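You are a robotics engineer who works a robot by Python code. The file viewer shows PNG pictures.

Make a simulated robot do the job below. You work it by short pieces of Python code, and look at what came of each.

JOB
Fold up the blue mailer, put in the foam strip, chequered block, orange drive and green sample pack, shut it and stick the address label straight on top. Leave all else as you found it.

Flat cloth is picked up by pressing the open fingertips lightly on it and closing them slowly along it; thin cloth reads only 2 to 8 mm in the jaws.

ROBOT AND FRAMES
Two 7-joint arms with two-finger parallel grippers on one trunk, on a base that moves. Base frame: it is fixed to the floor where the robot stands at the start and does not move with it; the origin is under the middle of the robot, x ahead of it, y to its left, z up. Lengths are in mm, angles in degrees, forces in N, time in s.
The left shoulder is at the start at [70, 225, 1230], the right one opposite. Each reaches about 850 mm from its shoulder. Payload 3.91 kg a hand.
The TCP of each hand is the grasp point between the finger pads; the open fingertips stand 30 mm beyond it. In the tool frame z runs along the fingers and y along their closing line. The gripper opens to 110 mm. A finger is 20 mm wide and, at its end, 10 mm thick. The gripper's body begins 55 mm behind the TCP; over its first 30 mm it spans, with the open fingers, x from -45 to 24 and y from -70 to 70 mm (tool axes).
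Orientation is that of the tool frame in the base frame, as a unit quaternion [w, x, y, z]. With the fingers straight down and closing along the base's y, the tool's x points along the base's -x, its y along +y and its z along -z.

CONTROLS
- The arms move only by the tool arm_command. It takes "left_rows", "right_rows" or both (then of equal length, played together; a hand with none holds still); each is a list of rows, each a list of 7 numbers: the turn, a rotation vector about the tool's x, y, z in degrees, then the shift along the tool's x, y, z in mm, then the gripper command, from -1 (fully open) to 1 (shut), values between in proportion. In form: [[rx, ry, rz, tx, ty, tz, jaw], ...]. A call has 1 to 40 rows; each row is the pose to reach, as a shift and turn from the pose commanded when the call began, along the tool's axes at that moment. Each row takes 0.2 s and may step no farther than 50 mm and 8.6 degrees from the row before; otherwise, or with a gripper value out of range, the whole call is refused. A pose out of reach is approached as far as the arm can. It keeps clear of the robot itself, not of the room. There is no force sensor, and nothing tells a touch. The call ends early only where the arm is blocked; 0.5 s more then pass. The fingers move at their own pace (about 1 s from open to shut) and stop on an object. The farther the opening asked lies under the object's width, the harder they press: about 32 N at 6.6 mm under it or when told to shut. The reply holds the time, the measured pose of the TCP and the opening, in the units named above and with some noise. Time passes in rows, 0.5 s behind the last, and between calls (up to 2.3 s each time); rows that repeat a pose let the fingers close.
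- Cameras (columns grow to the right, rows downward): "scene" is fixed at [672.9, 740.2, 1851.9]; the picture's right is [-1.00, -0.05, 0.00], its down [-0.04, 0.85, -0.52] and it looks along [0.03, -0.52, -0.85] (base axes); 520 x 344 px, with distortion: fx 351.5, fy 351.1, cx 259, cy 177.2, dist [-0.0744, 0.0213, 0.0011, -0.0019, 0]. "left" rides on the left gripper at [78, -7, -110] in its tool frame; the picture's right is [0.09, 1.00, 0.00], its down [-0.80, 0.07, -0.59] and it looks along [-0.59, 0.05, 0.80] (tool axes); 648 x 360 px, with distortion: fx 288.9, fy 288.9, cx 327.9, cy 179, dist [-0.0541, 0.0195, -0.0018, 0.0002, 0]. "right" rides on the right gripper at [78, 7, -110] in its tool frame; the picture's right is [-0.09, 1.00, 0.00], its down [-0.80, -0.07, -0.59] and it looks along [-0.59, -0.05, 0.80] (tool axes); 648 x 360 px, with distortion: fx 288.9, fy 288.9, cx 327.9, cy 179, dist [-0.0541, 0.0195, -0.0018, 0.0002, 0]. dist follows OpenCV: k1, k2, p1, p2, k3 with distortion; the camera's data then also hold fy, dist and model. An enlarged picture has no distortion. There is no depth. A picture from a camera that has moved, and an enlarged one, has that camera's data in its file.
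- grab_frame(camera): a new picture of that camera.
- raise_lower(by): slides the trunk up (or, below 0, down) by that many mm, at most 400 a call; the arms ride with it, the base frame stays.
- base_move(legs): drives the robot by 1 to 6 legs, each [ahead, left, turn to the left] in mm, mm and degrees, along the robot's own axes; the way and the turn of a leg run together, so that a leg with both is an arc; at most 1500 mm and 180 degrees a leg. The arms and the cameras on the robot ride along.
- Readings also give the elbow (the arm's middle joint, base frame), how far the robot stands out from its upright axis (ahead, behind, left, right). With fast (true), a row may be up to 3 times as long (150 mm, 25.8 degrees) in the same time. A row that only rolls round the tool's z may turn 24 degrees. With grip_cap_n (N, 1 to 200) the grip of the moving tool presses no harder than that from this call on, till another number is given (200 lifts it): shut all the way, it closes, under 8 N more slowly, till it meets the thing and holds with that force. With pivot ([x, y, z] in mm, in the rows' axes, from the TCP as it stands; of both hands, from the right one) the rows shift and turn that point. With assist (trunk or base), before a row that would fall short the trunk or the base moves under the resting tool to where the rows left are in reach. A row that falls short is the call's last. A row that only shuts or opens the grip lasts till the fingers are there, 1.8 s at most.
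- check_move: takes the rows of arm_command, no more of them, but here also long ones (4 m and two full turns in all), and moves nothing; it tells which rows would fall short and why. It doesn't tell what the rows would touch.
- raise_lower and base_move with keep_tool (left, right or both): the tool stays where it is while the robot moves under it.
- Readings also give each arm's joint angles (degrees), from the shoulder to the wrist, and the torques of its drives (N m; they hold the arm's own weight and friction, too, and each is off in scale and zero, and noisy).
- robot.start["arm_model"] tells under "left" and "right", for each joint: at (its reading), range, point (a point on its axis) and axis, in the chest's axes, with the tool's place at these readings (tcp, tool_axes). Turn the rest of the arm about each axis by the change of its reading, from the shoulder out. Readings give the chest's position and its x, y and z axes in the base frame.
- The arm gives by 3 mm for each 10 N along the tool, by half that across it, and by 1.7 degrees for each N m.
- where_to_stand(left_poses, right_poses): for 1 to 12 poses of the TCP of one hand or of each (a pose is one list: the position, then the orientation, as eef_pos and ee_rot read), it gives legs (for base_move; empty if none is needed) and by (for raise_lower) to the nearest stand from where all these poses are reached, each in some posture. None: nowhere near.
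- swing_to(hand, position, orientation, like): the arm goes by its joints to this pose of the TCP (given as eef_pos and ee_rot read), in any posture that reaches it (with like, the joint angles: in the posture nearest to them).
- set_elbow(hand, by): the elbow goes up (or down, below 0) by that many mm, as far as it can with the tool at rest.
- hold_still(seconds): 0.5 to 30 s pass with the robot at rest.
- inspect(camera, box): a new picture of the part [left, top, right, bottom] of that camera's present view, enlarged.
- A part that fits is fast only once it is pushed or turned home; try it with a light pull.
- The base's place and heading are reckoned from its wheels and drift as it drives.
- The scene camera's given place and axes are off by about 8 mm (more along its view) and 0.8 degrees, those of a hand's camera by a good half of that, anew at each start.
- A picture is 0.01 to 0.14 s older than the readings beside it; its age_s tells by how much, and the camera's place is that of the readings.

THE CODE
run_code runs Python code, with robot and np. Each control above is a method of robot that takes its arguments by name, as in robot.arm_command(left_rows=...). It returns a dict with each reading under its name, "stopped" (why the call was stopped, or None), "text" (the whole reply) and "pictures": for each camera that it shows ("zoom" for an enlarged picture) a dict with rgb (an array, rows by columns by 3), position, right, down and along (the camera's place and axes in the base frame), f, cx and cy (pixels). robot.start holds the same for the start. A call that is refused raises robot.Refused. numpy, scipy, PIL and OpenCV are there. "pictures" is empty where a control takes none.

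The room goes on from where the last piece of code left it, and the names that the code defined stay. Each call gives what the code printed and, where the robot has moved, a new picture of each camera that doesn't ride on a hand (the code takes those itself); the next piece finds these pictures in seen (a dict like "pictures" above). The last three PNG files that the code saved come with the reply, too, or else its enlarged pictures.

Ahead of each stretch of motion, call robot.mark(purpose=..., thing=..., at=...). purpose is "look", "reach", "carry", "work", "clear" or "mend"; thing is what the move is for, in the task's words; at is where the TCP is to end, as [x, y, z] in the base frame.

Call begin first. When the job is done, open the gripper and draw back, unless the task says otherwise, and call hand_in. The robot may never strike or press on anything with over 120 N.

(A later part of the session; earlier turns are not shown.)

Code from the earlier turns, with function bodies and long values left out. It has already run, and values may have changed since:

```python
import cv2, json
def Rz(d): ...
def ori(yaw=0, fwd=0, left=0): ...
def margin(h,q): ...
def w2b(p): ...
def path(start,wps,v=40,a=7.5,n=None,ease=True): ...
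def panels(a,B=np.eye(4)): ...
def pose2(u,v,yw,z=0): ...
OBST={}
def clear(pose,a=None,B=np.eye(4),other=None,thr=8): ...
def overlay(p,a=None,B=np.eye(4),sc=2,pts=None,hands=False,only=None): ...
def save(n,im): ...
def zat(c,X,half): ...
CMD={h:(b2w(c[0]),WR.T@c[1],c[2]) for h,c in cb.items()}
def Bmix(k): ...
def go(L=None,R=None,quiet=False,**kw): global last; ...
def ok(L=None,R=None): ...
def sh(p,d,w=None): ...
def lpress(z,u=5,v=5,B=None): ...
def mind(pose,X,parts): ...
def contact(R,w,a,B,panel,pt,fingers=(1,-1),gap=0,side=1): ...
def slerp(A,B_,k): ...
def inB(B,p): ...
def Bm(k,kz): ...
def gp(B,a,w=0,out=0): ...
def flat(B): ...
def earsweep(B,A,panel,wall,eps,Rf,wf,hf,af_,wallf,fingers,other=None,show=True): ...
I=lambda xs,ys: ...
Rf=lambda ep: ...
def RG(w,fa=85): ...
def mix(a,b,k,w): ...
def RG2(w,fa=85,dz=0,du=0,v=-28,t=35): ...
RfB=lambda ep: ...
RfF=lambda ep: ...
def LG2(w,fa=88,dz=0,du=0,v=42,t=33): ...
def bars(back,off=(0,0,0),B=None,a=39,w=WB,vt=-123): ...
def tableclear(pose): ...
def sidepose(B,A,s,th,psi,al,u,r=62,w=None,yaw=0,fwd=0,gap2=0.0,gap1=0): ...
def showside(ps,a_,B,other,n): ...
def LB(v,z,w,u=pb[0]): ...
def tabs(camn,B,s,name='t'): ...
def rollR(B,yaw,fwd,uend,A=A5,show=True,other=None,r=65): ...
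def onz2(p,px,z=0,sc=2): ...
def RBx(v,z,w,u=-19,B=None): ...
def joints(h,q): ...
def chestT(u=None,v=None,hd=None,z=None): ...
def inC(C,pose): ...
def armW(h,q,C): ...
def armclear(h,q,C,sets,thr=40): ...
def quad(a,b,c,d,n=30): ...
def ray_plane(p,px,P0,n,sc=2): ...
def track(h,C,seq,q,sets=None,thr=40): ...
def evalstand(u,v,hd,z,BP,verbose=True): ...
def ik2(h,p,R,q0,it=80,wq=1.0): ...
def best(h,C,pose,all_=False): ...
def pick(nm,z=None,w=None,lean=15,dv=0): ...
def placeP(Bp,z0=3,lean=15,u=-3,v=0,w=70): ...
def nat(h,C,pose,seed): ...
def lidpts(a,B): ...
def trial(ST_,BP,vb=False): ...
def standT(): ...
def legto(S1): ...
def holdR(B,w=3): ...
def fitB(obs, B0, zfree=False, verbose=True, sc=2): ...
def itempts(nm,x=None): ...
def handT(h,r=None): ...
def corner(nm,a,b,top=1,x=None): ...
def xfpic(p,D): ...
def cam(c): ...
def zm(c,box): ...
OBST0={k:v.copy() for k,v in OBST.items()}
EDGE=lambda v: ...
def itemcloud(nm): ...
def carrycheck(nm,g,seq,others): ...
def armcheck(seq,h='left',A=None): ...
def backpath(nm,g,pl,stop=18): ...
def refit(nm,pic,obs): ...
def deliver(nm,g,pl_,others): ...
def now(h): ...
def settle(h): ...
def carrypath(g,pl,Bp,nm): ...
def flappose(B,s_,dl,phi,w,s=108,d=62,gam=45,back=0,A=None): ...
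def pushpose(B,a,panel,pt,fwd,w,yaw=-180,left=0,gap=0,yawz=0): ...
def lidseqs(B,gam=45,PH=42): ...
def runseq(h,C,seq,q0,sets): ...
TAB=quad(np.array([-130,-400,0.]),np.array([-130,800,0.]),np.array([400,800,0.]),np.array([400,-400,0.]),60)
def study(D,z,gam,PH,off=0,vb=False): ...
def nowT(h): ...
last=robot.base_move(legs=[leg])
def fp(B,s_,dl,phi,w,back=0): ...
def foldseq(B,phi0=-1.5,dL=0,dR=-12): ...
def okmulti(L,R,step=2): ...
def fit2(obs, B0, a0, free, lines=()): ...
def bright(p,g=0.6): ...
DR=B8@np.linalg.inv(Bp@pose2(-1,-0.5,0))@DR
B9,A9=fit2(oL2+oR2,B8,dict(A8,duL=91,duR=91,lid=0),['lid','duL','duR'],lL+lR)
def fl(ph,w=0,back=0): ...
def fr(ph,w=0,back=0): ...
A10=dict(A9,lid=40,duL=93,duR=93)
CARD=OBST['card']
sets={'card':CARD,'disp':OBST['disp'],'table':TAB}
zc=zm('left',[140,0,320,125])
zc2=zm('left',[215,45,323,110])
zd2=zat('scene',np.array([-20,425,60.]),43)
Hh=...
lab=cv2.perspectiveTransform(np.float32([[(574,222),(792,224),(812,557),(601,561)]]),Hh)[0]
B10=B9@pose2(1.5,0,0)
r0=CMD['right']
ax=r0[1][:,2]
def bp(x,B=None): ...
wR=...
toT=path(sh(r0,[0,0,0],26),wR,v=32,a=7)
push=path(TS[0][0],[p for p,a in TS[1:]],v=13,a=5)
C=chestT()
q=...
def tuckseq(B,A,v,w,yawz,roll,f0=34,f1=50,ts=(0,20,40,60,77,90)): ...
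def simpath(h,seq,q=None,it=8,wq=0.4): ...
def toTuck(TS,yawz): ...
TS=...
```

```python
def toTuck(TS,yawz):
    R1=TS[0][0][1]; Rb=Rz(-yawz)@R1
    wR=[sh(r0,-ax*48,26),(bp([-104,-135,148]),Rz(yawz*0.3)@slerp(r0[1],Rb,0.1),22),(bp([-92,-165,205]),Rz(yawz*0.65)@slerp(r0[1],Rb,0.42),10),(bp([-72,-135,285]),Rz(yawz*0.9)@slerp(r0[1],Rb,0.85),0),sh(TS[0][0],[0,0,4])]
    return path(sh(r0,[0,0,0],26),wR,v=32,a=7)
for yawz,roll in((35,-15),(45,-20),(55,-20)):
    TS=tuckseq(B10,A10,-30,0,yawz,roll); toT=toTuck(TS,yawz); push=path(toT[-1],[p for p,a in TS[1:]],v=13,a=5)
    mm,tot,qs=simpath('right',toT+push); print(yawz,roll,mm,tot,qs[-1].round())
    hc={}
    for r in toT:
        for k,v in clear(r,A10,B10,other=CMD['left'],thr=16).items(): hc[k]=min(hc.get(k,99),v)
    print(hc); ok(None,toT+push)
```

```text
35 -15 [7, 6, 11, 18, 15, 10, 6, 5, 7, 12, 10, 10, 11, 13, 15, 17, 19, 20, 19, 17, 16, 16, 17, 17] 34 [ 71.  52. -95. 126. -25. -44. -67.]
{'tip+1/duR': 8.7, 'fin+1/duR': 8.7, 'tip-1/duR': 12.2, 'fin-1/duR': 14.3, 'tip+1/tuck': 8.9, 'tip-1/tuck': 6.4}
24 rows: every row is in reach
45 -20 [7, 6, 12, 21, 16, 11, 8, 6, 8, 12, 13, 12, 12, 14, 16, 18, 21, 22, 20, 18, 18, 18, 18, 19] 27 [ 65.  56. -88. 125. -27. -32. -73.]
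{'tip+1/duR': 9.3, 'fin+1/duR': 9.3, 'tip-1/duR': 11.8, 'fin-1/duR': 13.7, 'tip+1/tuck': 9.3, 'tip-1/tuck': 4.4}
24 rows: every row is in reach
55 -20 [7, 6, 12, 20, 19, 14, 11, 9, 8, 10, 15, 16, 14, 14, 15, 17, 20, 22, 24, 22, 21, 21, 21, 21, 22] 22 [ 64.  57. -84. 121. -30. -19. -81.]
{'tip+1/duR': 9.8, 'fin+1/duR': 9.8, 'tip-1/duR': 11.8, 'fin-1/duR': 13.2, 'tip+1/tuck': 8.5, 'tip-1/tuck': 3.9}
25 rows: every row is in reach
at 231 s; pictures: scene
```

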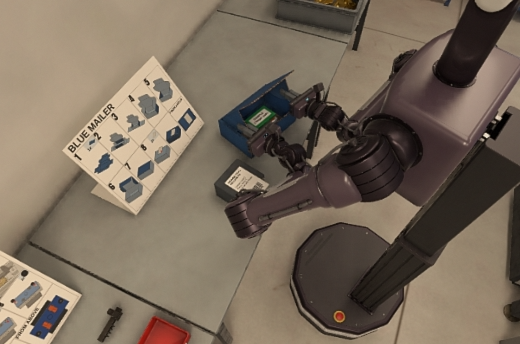

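```python
def toTuck(TS,yawz):
    R1=TS[0][0][1]; Rb=Rz(-yawz)@R1
    wR=[sh(r0,-ax*50,26),(bp([-106,-135,148]),Rz(yawz*0.3)@slerp(r0[1],Rb,0.1),22),(bp([-92,-168,205]),Rz(yawz*0.65)@slerp(r0[1],Rb,0.42),10),(bp([-68,-140,296]),Rz(yawz*0.9)@slerp(r0[1],Rb,0.85),0),sh(TS[0][0],[3,0,10])]
    return path(sh(r0,[0,0,0],26),wR,v=32,a=7)
YZ,RL_=45,-20
TS=tuckseq(B10,A10,-30,0,YZ,RL_); toT=toTuck(TS,YZ); push=path(toT[-1],[p for p,a in TS[1:]],v=13,a=5)
hc={}
for r in toT:
    for k,v in clear(r,A10,B10,other=CMD['left'],thr=16).items(): hc[k]=min(hc.get(k,99),v)
print(hc)
for ps,a in TS: print(a['tuck'],inB(B10,ps[0]),clear(ps,a,B10,other=CMD['left'],thr=10))
if ok(None,[sh(r0,[0,0,0],26)]+toT+push):
    robot.mark(purpose='reach',thing='blue mailer: tuck flap',at=w2b(toT[-1][0]).tolist())
    go(None,[sh(r0,[0,0,0],26)],quiet=True); go(None,toT); settle('right')
    save('r',overlay(bright(cam('right')),A10,B10))
    zs=zat('scene',B9[:3,3]+[0,0,150],80); save('o',overlay(zs,A10,B10))
```

```text
{'tip+1/duR': 9.3, 'fin+1/duR': 9.3, 'tip-1/duR': 12.6, 'fin-1/duR': 13.7, 'tip-1/tuck': 15.3}
0 [-46. -41. 284.] {}
0 [-57. -41. 275.] {'tip+1/tuck': 2.2, 'fin+1/tuck': 9.1, 'tip-1/tuck': -0.1, 'fin-1/tuck': 9.0}
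20 [-74. -41. 260.] {'tip+1/tuck': 0.3, 'tip-1/tuck': -0.4}
40 [-85. -42. 241.] {'tip+1/tuck': -0.4, 'tip-1/tuck': 0.8}
60 [-90. -43. 221.] {'tip+1/tuck': -0.0, 'tip-1/tuck': 3.3}
77 [-87. -44. 202.] {'tip+1/tuck': -0.4, 'tip-1/tuck': 4.1}
90 [-83. -45. 189.] {'tip+1/tuck': -0.2, 'tip-1/tuck': 5.2}
27 rows: every row is in reach
left p [ 44.9 265.9 126.9] err [ 0.3 -0.5 -0.4] rot [ 0.6 -0.1 -0.3] w 2.1 q [  40.   33. -107.   99.   84.  -40. -146.]
right p [ -2.9 133.3 291.3] err [ 2.1  2.  -2.6] rot [-0.3  0.2 -0.1] w 0.0 q [ 84.  40. -75. 113. -72. -16. -45.]
t 235.7 chest [-467.5  330.9  473. ]
right settled [ -2.8 131.  292.5] err [ 2.2 -0.2 -1.4]
at 236 s; pictures: scene, r.png, o.png
```

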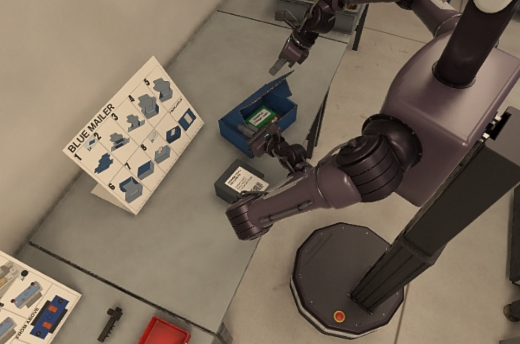

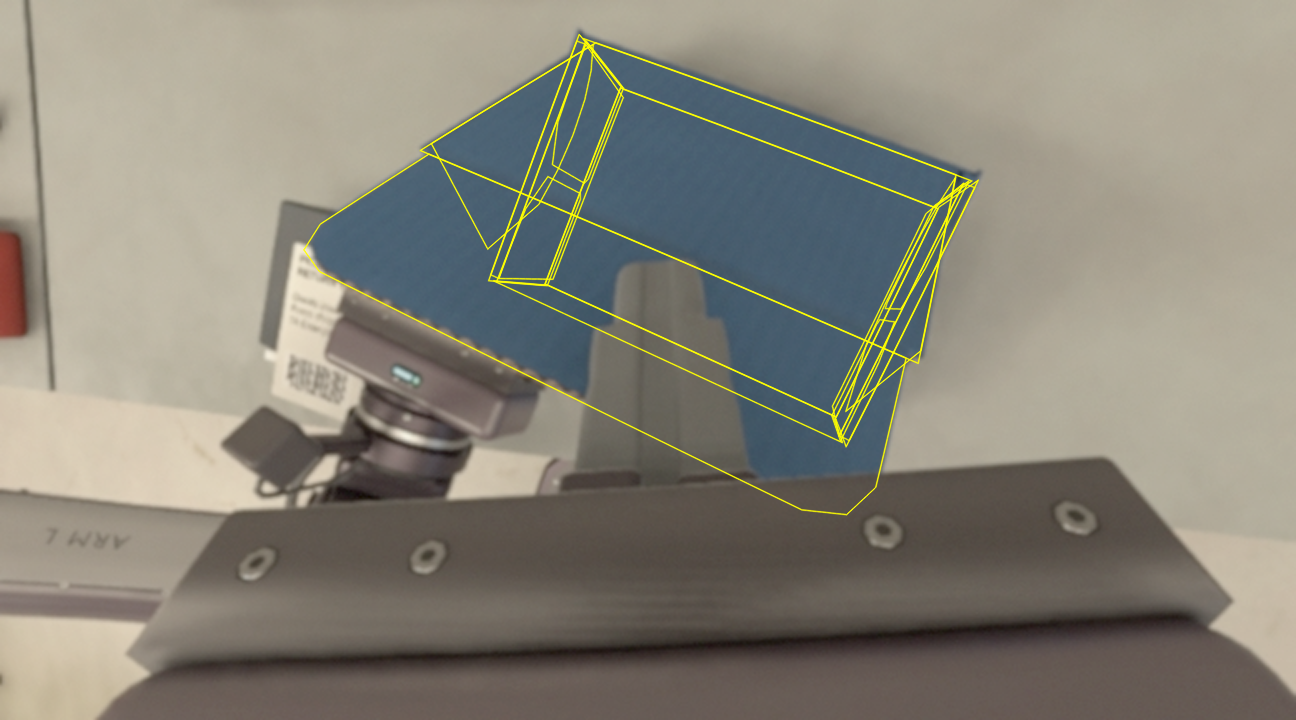

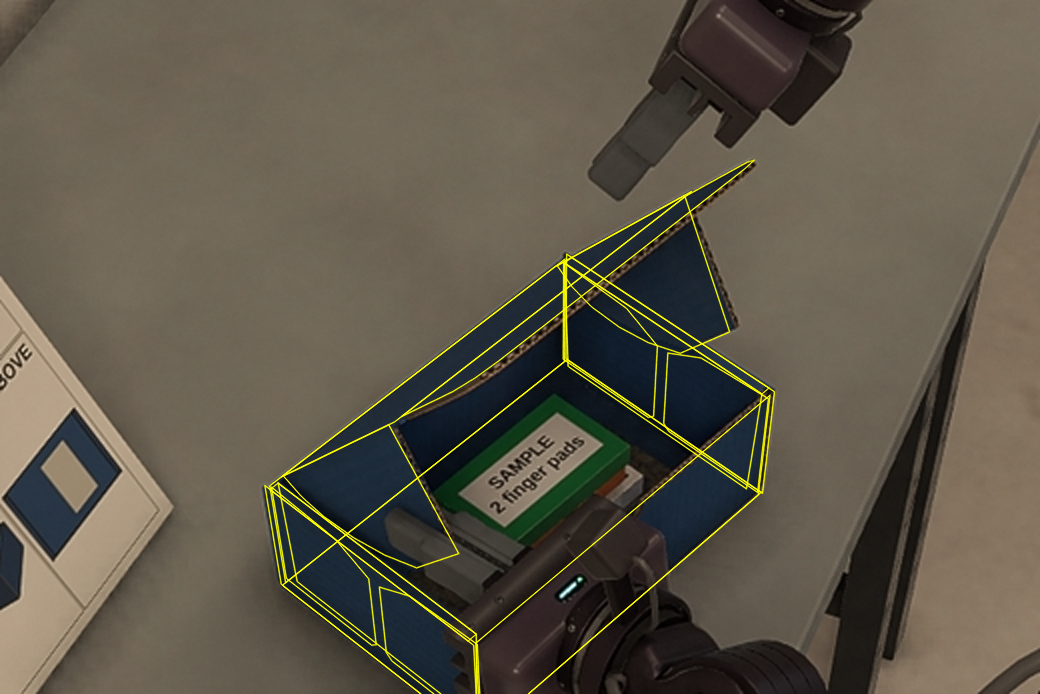

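```python
push=path(CMD['right'],[p for p,a in TS[1:]],v=13,a=5)
if ok(None,push):
    robot.mark(purpose='work',thing='blue mailer: fold the tuck flap',at=w2b(push[-1][0]).tolist())
    go(None,push)
    A11=dict(A10,tuck=90,duR=89)
    save('r',overlay(bright(cam('right')),A11,B10)); save('l',overlay(bright(cam('left')),A11,B10))
    zs=zat('scene',B9[:3,3]+[0,0,130],70); save('o',overlay(zs,A11,B10))
```

```text
11 rows: every row is in reach
left p [ 44.9 266.2 126.5] err [ 0.3 -0.3 -0.8] rot [ 0.3 -0.3 -0.1] w 2.1 q [  40.   33. -107.   98.   84.  -40. -146.]
right p [-45.3 140.1 191.6] err [-1.9 -0.2  2.5] rot [ 0.1  0.  -0.1] w 0.0 q [ 60.  56. -83. 125. -28. -32. -75.]
t 238.3 chest [-468.1  331.   473.3]
at 238 s; pictures: scene, r.png, l.png, o.png
```

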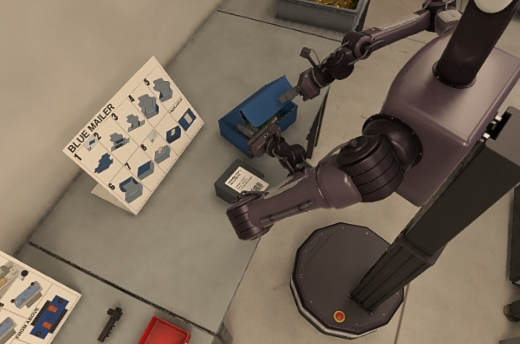

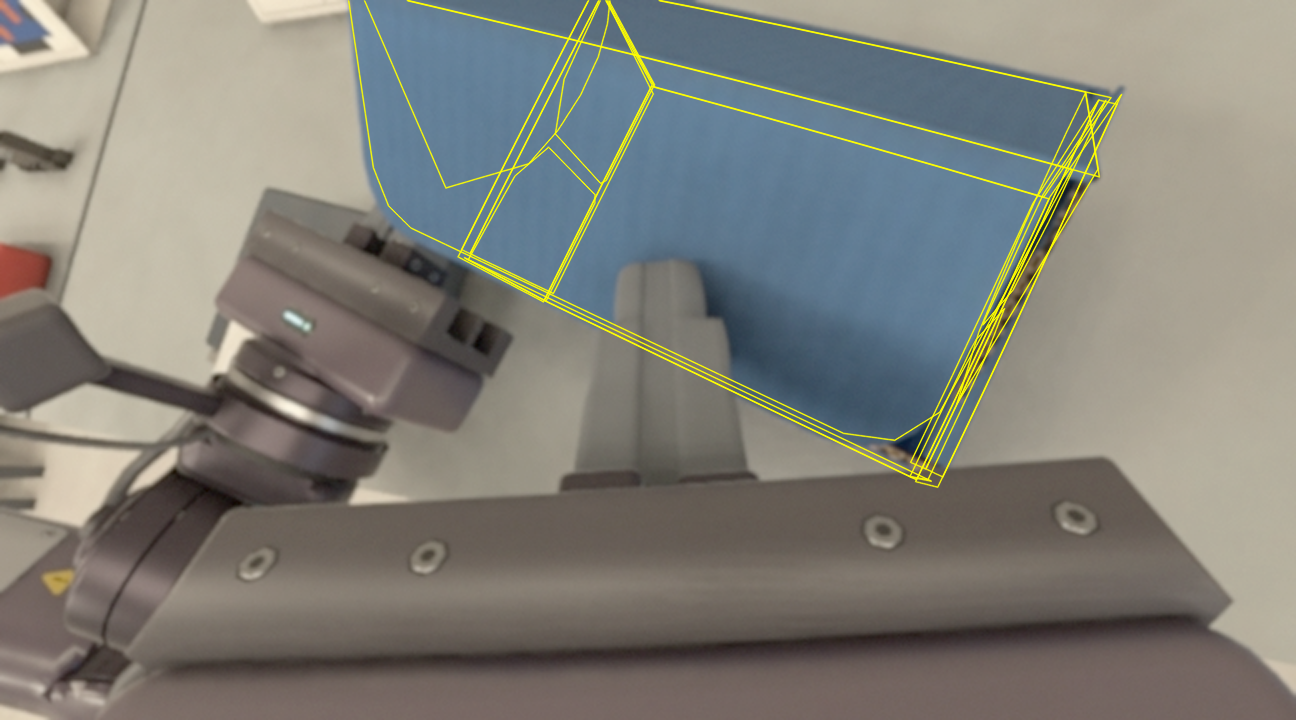

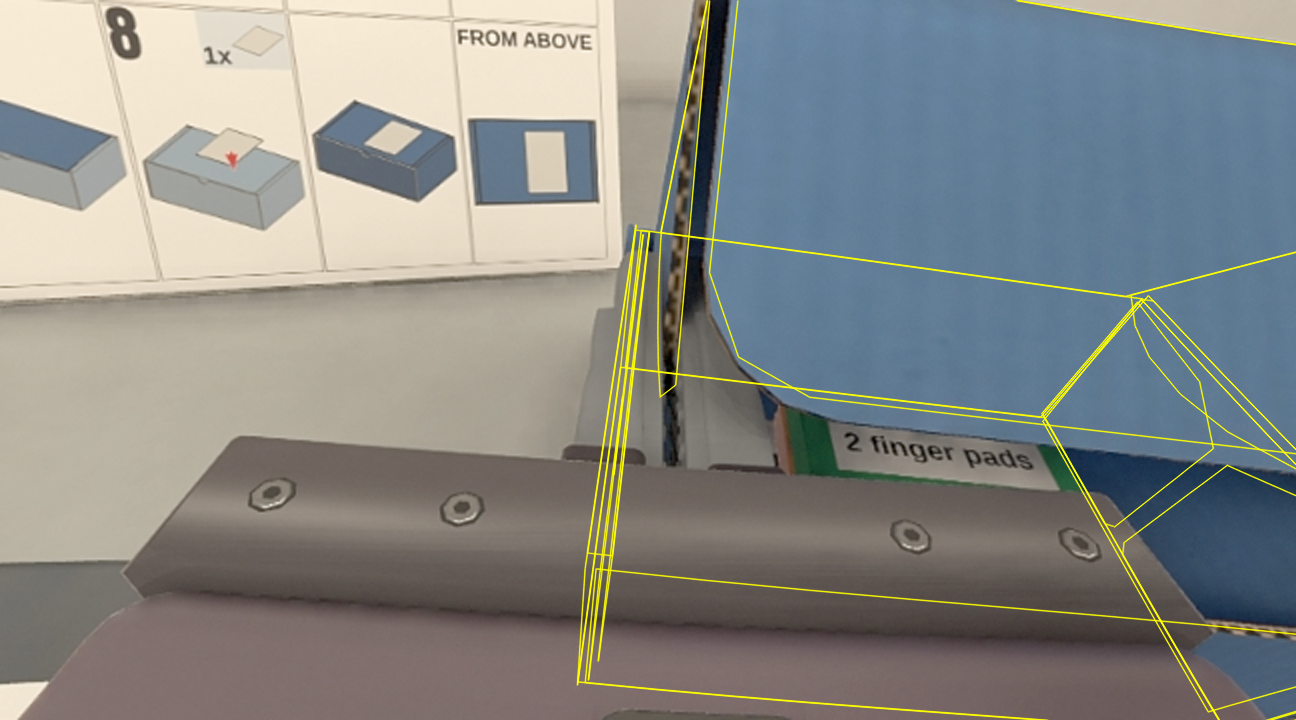

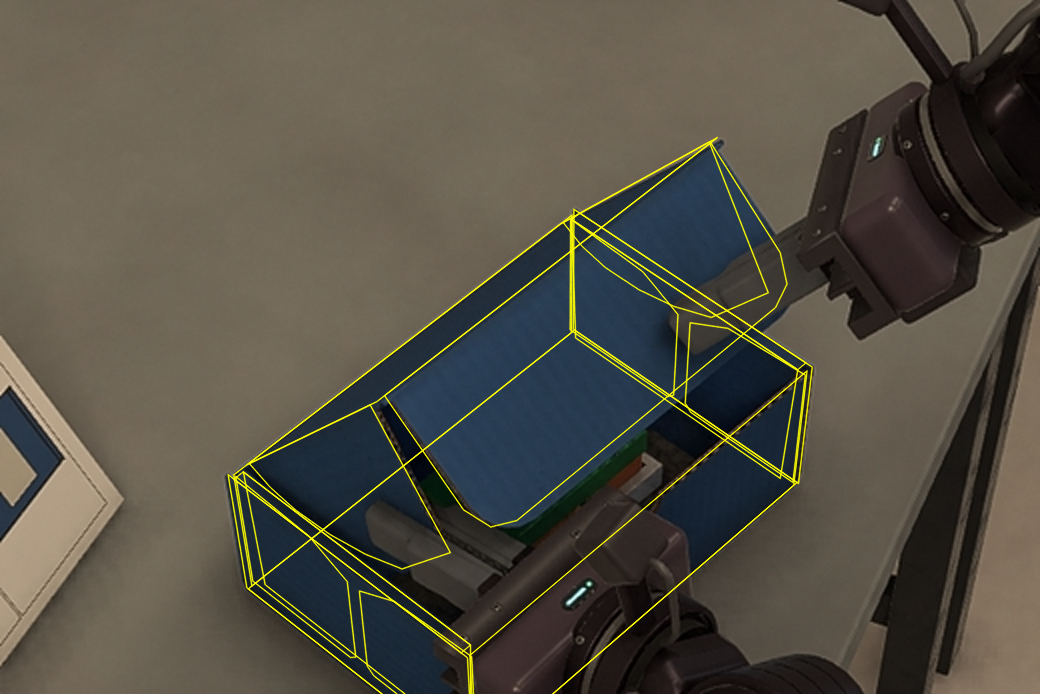

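```python
settle('left'); settle('right')
l0=CMD['left']; axl=l0[1][:,2]; A11=dict(A10,tuck=91,duR=89,duL=89)
def lidpush(B,ph,gap=0,s=118,v=35,R=None,w=0):
    return contact(B[:3,:3]@(RLid if R is None else R),w,dict(A11,lid=ph),B,'lid',(160+s,v),gap=gap)
def toLid(Rl):
    P=lidpush(B10,40,16,R=Rl); R1=P[1]
    wL=[sh(l0,-axl*52,18),(bp([-108,138,148]),slerp(l0[1],R1,0.2),16),(bp([-88,172,200]),slerp(l0[1],R1,0.5),8),(bp([-25,135,248]),slerp(l0[1],R1,0.85),0),P]
    return path(sh(l0,[0,0,0],18),wL,v=32,a=7)
for yaw,fwd,left in((-150,10,-35),(-130,10,-35),(-150,20,-40),(-120,5,-30),(-110,15,-40)):
    Rl=ori(yaw,fwd,left); seq=toLid(Rl)+[lidpush(B10,p,R=Rl) for p in(40,55,66,80,90)]
    mm,tot,qs=simpath('left',seq); print(yaw,fwd,left,mm,tot,qs[-1].round()); ok(seq,None)
```

```text
left settled [ 45.  267.7 126.2] err [ 0.4  1.2 -1.2]
right settled [-44.2 138.7 191.8] err [-0.7 -1.6  2.8]
-150 10 -35 [7, 7, 10, 15, 18, 14, 10, 9, 10, 13, 18, 13, 11, 11, 13, 15, 17, 19, 22, 25, 28, 31, 33] 37 [ 64.  44. -80.  96. -50.  -2. -15.]
23 rows: every row is in reach
-130 10 -35 [7, 7, 10, 13, 17, 16, 12, 9, 10, 13, 9, 9, 9, 10, 11, 13, 16, 18, 20, 23, 26, 28, 32, 34] 43 [ 64.  44. -81.  96. -50.  -2.   5.]
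24 rows: every row is in reach
-150 20 -40 [7, 7, 11, 16, 18, 13, 10, 8, 10, 13, 17, 23, 20, 20, 21, 23, 24, 26, 30, 33, 38, 40] 30 [ 45.  47. -64. 103. -43. -13. -23.]
22 rows: every row is in reach
-120 5 -30 [7, 7, 9, 11, 14, 17, 14, 10, 9, 10, 12, 9, 8, 6, 1, -5, -6, -1, 1, 2, 2, 2, 3, 3, 3] 29 [  15.  -20.   -4.   93.   45. -106. -155.]
25 rows: left hand would fall short: row 16, 17, 18, 19, 20, 21, 22, 23, 24, 25 (row 16: the arm would meet the robot's body; short by 14.0 mm and 6.0 degrees; another posture of the arm reaches the last pose; with assist the robot looks for a place from which the rows are in reach)
-110 15 -40 [7, 7, 10, 12, 15, 18, 15, 11, 9, 9, 12, -1, 4, 5, 6, 6, 3, 3, 3, 2, 2, 2, 2, 1, -4, -20] 48 [  14.  -23.    1.   96.   71. -104. -172.]
26 rows: every row is in reach
at 238 s; pictures: scene
```

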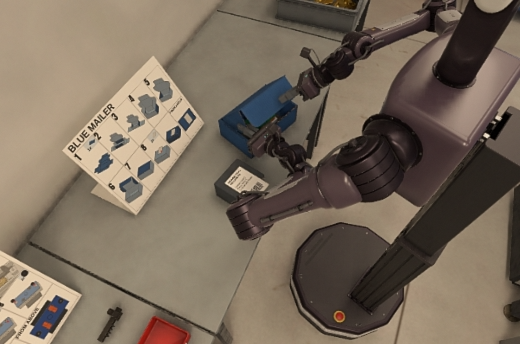

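```python
RLid=ori(-150,15,-38)
def toLid(Rl):
    P=lidpush(B10,36,14,R=Rl); R1=P[1]
    wL=[sh(l0,-axl*52,18),(bp([-110,128,156]),slerp(l0[1],R1,0.2),16),(bp([-92,168,208]),slerp(l0[1],R1,0.5),8),(bp([-25,138,252]),slerp(l0[1],R1,0.85),0),P]
    return path(sh(l0,[0,0,0],18),wL,v=32,a=7)
seq=toLid(RLid); mm,tot,qs=simpath('left',seq); C=chestT()
for r,q in zip(seq,qs): print(inB(B10,r[0]),{k:v for k,v in clear(r,A11,B10,other=CMD['right'],thr=16).items()},armclear('left',q,C,sets,thr=55))
if ok([sh(l0,[0,0,0],18)]+seq,None): print('fine')
```

```text
[-61. 104. 127.] {'fin+1/tuck': 7.9, 'tip+1/duL': 10.9, 'fin+1/duL': 12.8, 'tip-1/duL': 2.6, 'fin-1/duL': 3.7} {'w2/disp': 54}
[-91. 102. 131.] {'tip+1/tuck': 8.2, 'fin+1/tuck': 10.8, 'tip+1/duL': 14.4, 'tip-1/duL': 5.7} {}
[-101.  111.  138.] {'tip+1/tuck': 5.6} {}
[-106.  120.  146.] {'tip+1/tuck': 5.2} {}
[-110.  128.  156.] {'tip+1/tuck': 13.9} {}
[-111.  139.  168.] {} {}
[-107.  150.  181.] {} {}
[-101.  161.  195.] {} {}
[-93. 168. 207.] {} {}
[-82. 169. 218.] {} {}
[-68. 166. 231.] {} {}
[-52. 159. 242.] {} {}
[-37. 149. 249.] {} {}
[-23. 136. 252.] {} {}
[ -7. 112. 246.] {} {}
[  7.  87. 236.] {} {}
[ 20.  62. 224.] {} {}
[ 25.  51. 218.] {} {}
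19 rows: every row is in reach
fine
at 238 s; pictures: scene
```

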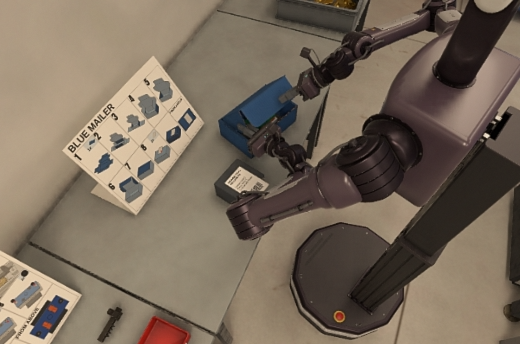

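```python
def toLid(Rl):
    P=lidpush(B10,36,14,R=Rl); R1=P[1]
    wL=[sh(l0,-axl*60,20),(bp([-117,130,153]),slerp(l0[1],R1,0.2),16),(bp([-96,170,208]),slerp(l0[1],R1,0.5),8),(bp([-25,138,252]),slerp(l0[1],R1,0.85),0),P]
    return path(sh(l0,[0,0,0],20),wL,v=32,a=7)
seq=toLid(RLid); print([min(list(clear(r,A11,B10,thr=30).values())+[30]) for r in seq])
if ok([sh(l0,[0,0,0],20)]+seq,None):
    robot.mark(purpose='reach',thing='blue mailer: lid',at=w2b(seq[-1][0]).tolist())
    go([sh(l0,[0,0,0],20)],None,quiet=True); go(seq,None); settle('left'); settle('right')
    pr=cam('right'); pl=cam('left')
    save('r',overlay(bright(pr),A11,B10)); save('l',overlay(bright(pl),A11,B10))
    zs=zat('scene',B9[:3,3]+[0,0,130],70); save('o',overlay(zs,A11,B10))
```

```text
[3.4, 6.3, 6.6, 8.6, 17.4, 26.9, 30, 30, 30, 30, 30, 30, 30, 26.7, 18.6, 21.2, 22.2, 22.1]
19 rows: every row is in reach
left p [ 92.9 189.8 218.1] err [ 2.4 -2.6  0.2] rot [ 0.4  0.2 -0.3] w 0.0 q [ 58.  34. -50.  86. -70.  -9. -21.]
right p [-44.9 139.6 188.9] err [-0.8  0.9 -2.9] rot [-0.3  0.1 -0.1] w 0.0 q [ 60.  56. -84. 125. -28. -33. -76.]
t 243.7 chest [-465.8  330.8  476.9]
left settled [ 91.7 190.4 216.4] err [ 1.2 -1.9 -1.5]
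right settled [-43.  138.2 191.1] err [ 1.1 -0.5 -0.7]
at 244 s; pictures: scene, r.png, l.png, o.png
```

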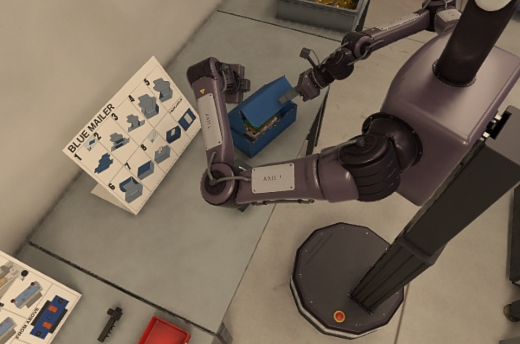

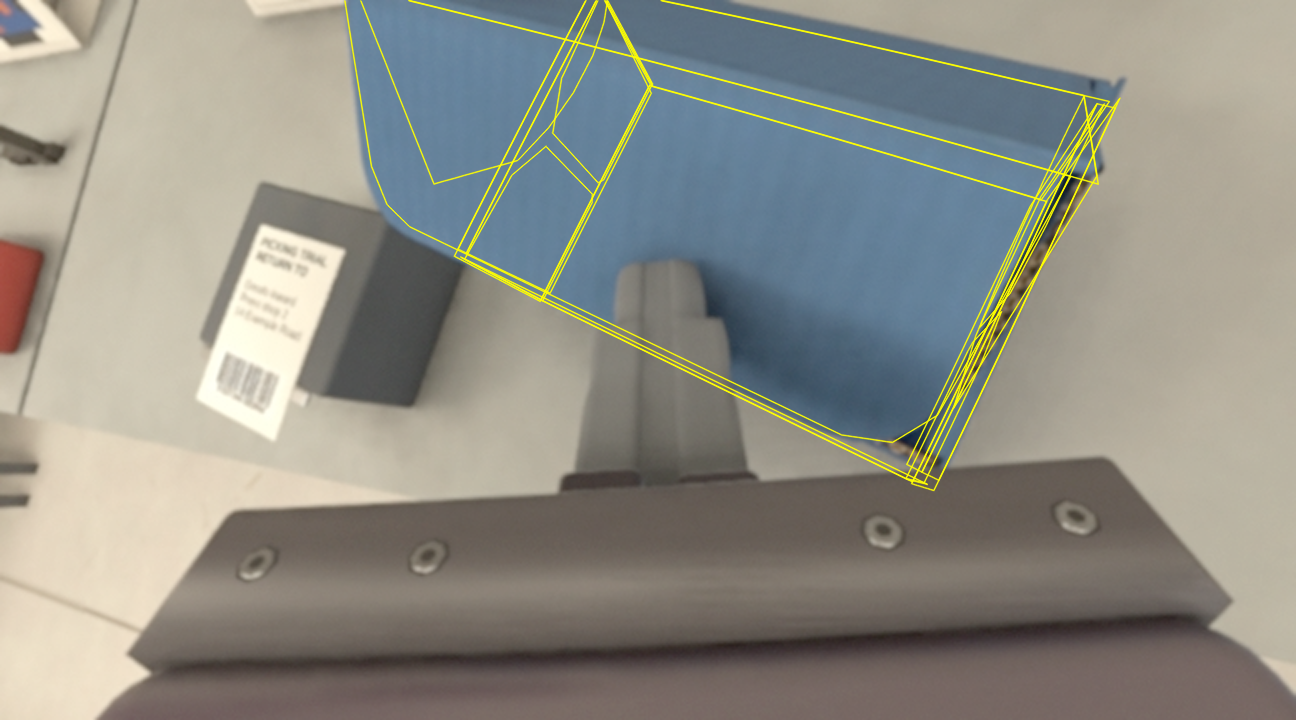

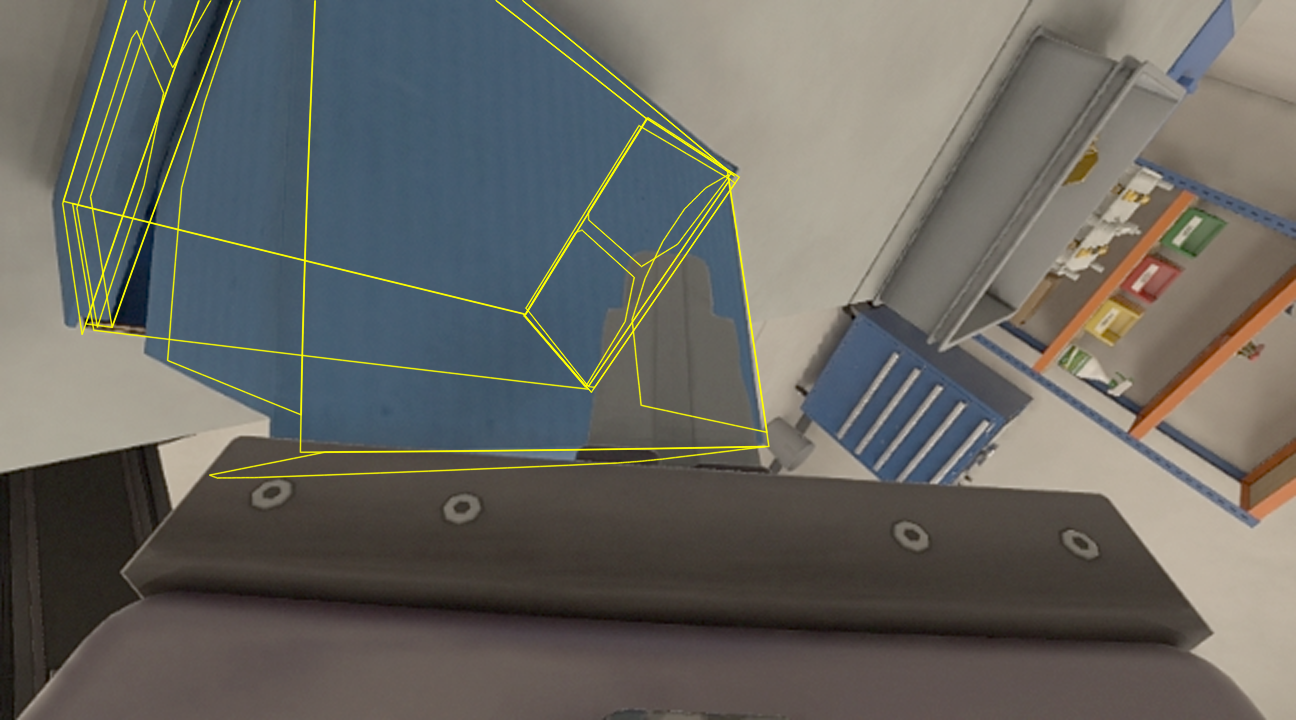

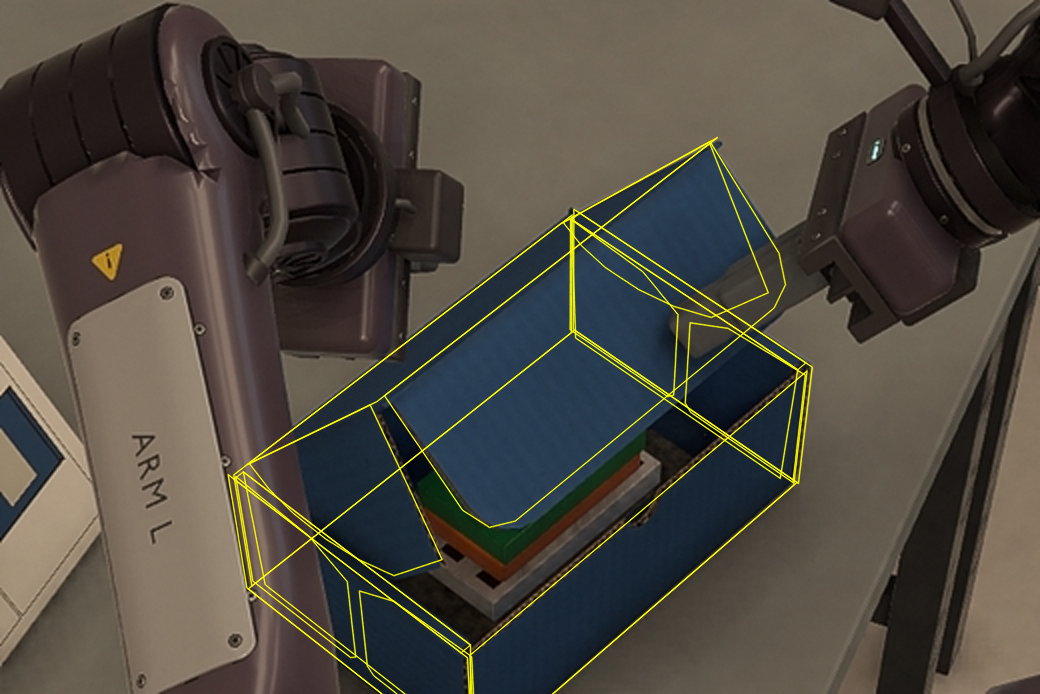

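```python
zlabR=zm('right',[80,85,240,230])
B11=B10@pose2(0.8,0,0)
def tuckpush(B,ph,ta,t,f,gap=0): return pushpose(B,dict(A11,lid=ph,tuck=ta),'tuck',(310+t,-30),f,0,yaw=-180+RL_,yawz=YZ,gap=gap)
SC=[(40.5,91.5,55,50),(44,96,55,52),(48,101,54,54),(51,105,53,56),(54,108,52,58)]
Lc=[lidpush(B11,p) for p,_,_,_ in SC]; Rc=[tuckpush(B11,*k) for k in SC]
print(Rc[0][0]-CMD['right'][0])
La=path(CMD['left'],[Lc[0]],v=9,ease=False)
Lrows=La+[x for a,b in zip(Lc[:-1],Lc[1:]) for x in((a[0]/2+b[0]/2,b[1],0),b)]
Rrows=[CMD['right']]*(len(La)-1)+[Rc[0]]+[x for a,b in zip(Rc[:-1],Rc[1:]) for x in((a[0]/2+b[0]/2,slerp(a[1],b[1],0.5),0),b)]
A12=dict(A11,lid=54,tuck=108)
print(clear(Lrows[-1],A12,B11,other=Rrows[-1],thr=20),clear(Rrows[-1],A12,B11,thr=20))
if ok(Lrows,Rrows):
    robot.mark(purpose='work',thing='blue mailer: shut the lid',at=w2b(Lrows[-1][0]).tolist())
    go(Lrows,Rrows)
    pr=cam('right'); pl=cam('left')
    save('r',overlay(bright(pr),A12,B11)); save('l',overlay(bright(pl),A12,B11))
    zs=zat('scene',B9[:3,3]+[0,0,110],62); save('o',overlay(zs,A12,B11))
```

```text
[ 0.67  1.67 -4.96]
{'tip+1/lid': 5.9, 'fin+1/lid': 18.4, 'tip-1/lid': -0.1, 'fin-1/lid': 6.5, 'tip+1/tuck': 19.7, 'tip-1/tuck': 13.1, 'fin-1/tuck': 9.7} {'tip+1/tuck': -0.1, 'fin+1/tuck': 15.6, 'tip-1/tuck': 4.8}
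11 rows: every row is in reach
left p [ 51.2 208.2 186.9] err [-0.1  1.2  2.4] rot [ 0.4  0.  -0.4] w 0.0 q [ 49.  39. -50.  97. -66. -12. -19.]
right p [-50.8 143.2 139.4] err [-2.9  2.9 -1.7] rot [-0.   0.3  0.1] w 0.0 q [ 50.  57. -90. 121.  -0. -28. -97.]
t 246.3 chest [-466.3  330.5  475.6]
at 246 s; pictures: scene, r.png, l.png, o.png
```

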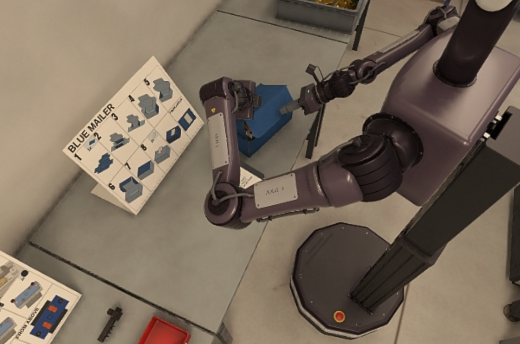

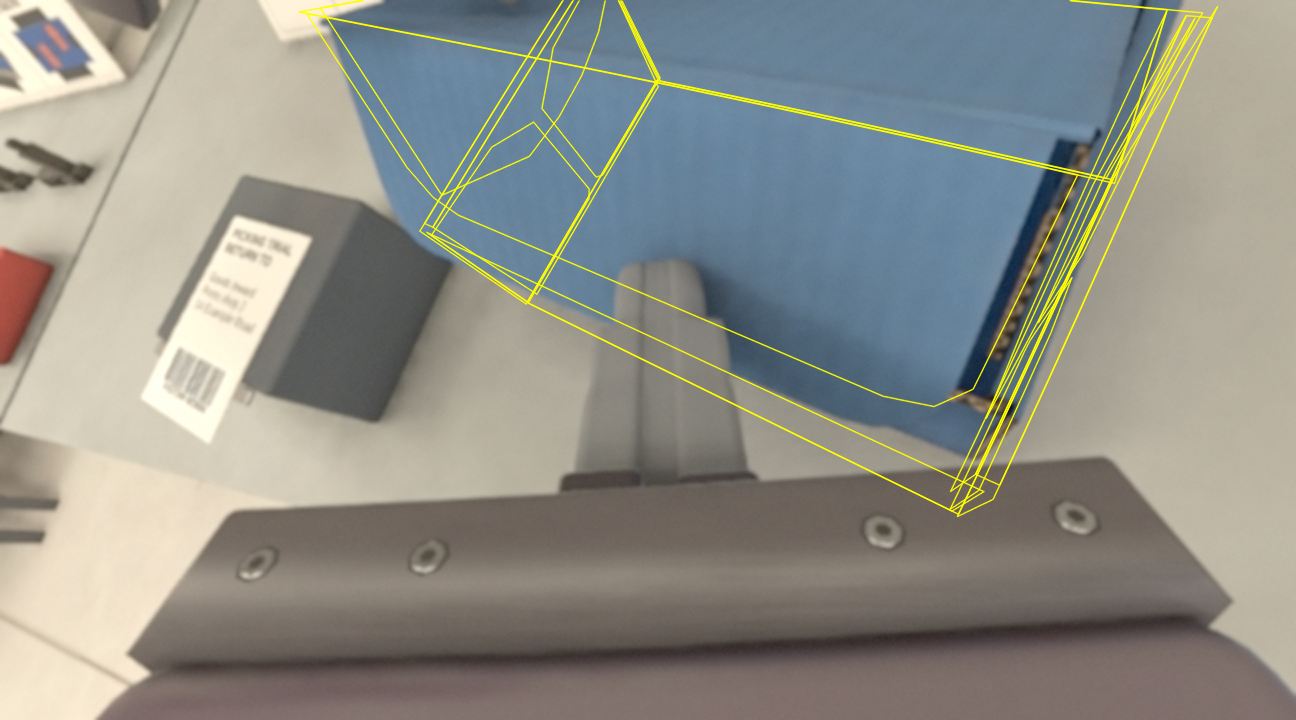

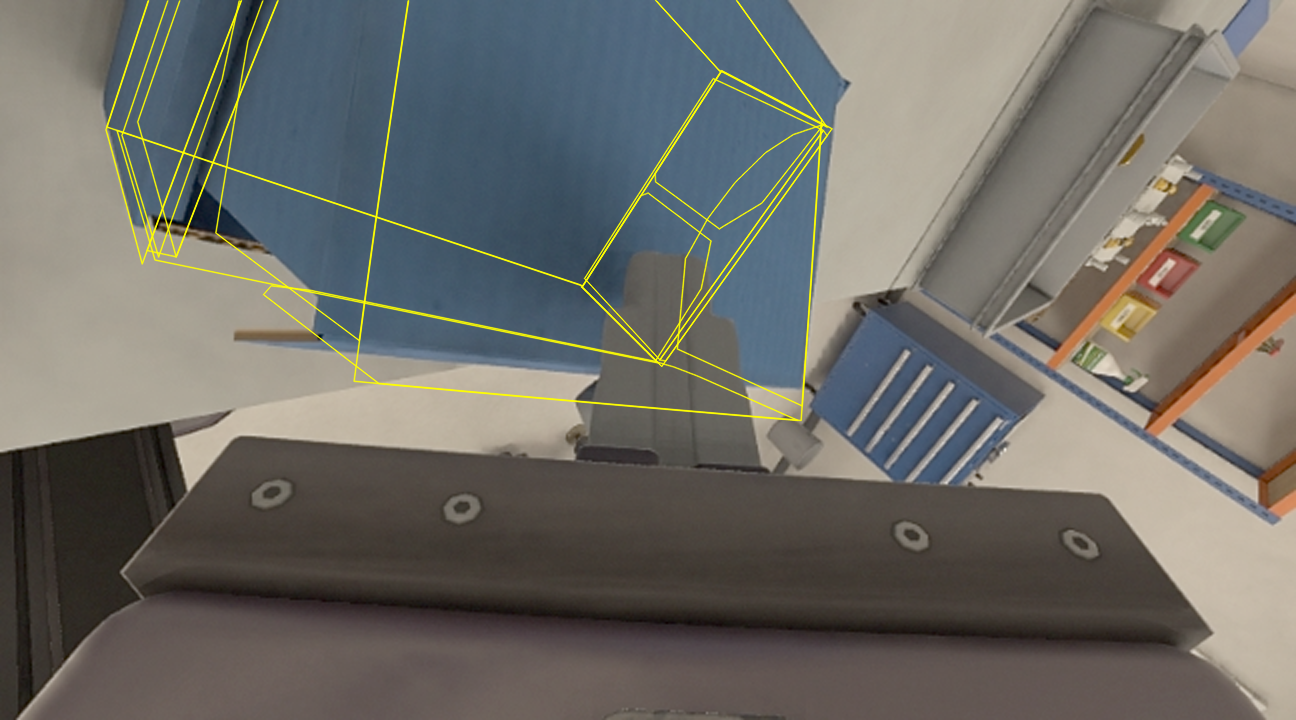

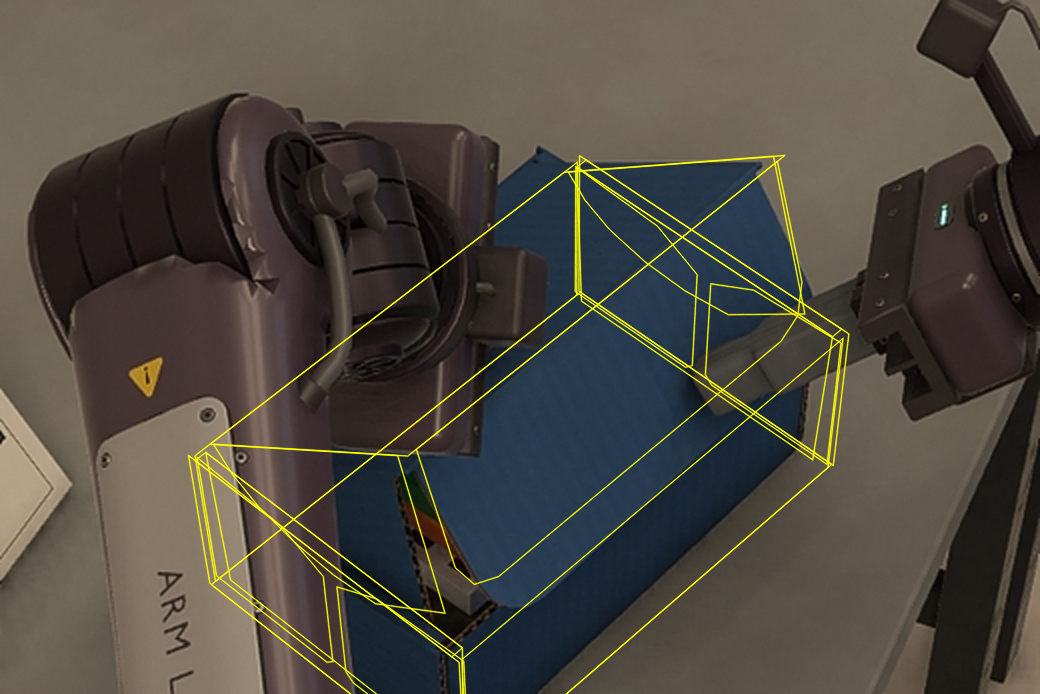

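```python
o=[(zs,(538,148),'base',(78,-120,86)),(zs,(762,163),'lid',(310,-107.5,0)),(zs,(803,447),'base',(-78,-120,0)),(zs,(443,645),'base',(-78,120,86)),
   (pl,(850,83),'base',(78,-120,86)),(pl,(133,225),'base',(-78,120,86)),(pl,(315,341),'lid',(310,108,0)),(pl,(234,335),'tuck',(368,103,1.5)),(pl,(105,105),'base',(-78,120,0)),
   (pr,(1098,131),'lid',(310,-108,0)),(pr,(1017,423),'base',(-78,-120,86)),(pr,(968,456),'base',(-78,-120,0))]
ln=[(pr,(780,395),'tuck',(387,-80,0),(387,80,0)),(pr,(520,289),'tuck',(387,-80,0),(387,80,0)),(zs,(560,580),'tuck',(387,-80,0),(387,80,0))]
B12,A12=fit2(o,B11,A12,['lid','tuck'],ln)
save('r',overlay(bright(pr),A12,B12)); save('l',overlay(bright(pl),A12,B12)); save('o',overlay(bright(zs,0.75),A12,B12))
T=panels(A12,np.eye(4))[0]; print('tip',(T['tuck']@np.array([387,0,1.5,1]))[:3].round(1))
settle('left'); settle('right')
print(inB(B12,CMD['left'][0]),clear(CMD['left'],A12,B12,thr=10)); print(inB(B12,CMD['right'][0]),clear(CMD['right'],A12,B12,thr=10))
```

```text
dB [13.8  5.9  2.9] [ 65.3 153.6] -17.65 {'lid': 58.9, 'tuck': 86.5} res [2.6 3.7 2.4 4.7 1.5 1.9 1.2 1.2 1.8 1.9 1.8 6.  0.6 0.9 0.6]
tip [-95.2   0.   98.7]
left settled [ 50.  206.4 185.5] err [-1.3 -0.6  0.9]
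right settled [-49.6 142.  140.7] err [-1.8  1.8 -0.4]
[-31.  46. 185.] {'tip-1/lid': 2.5}
[-106.  -46.  141.] {'tip+1/tuck': 1.2, 'tip-1/tuck': 6.4}
at 246 s; pictures: r.png, l.png, o.png
```

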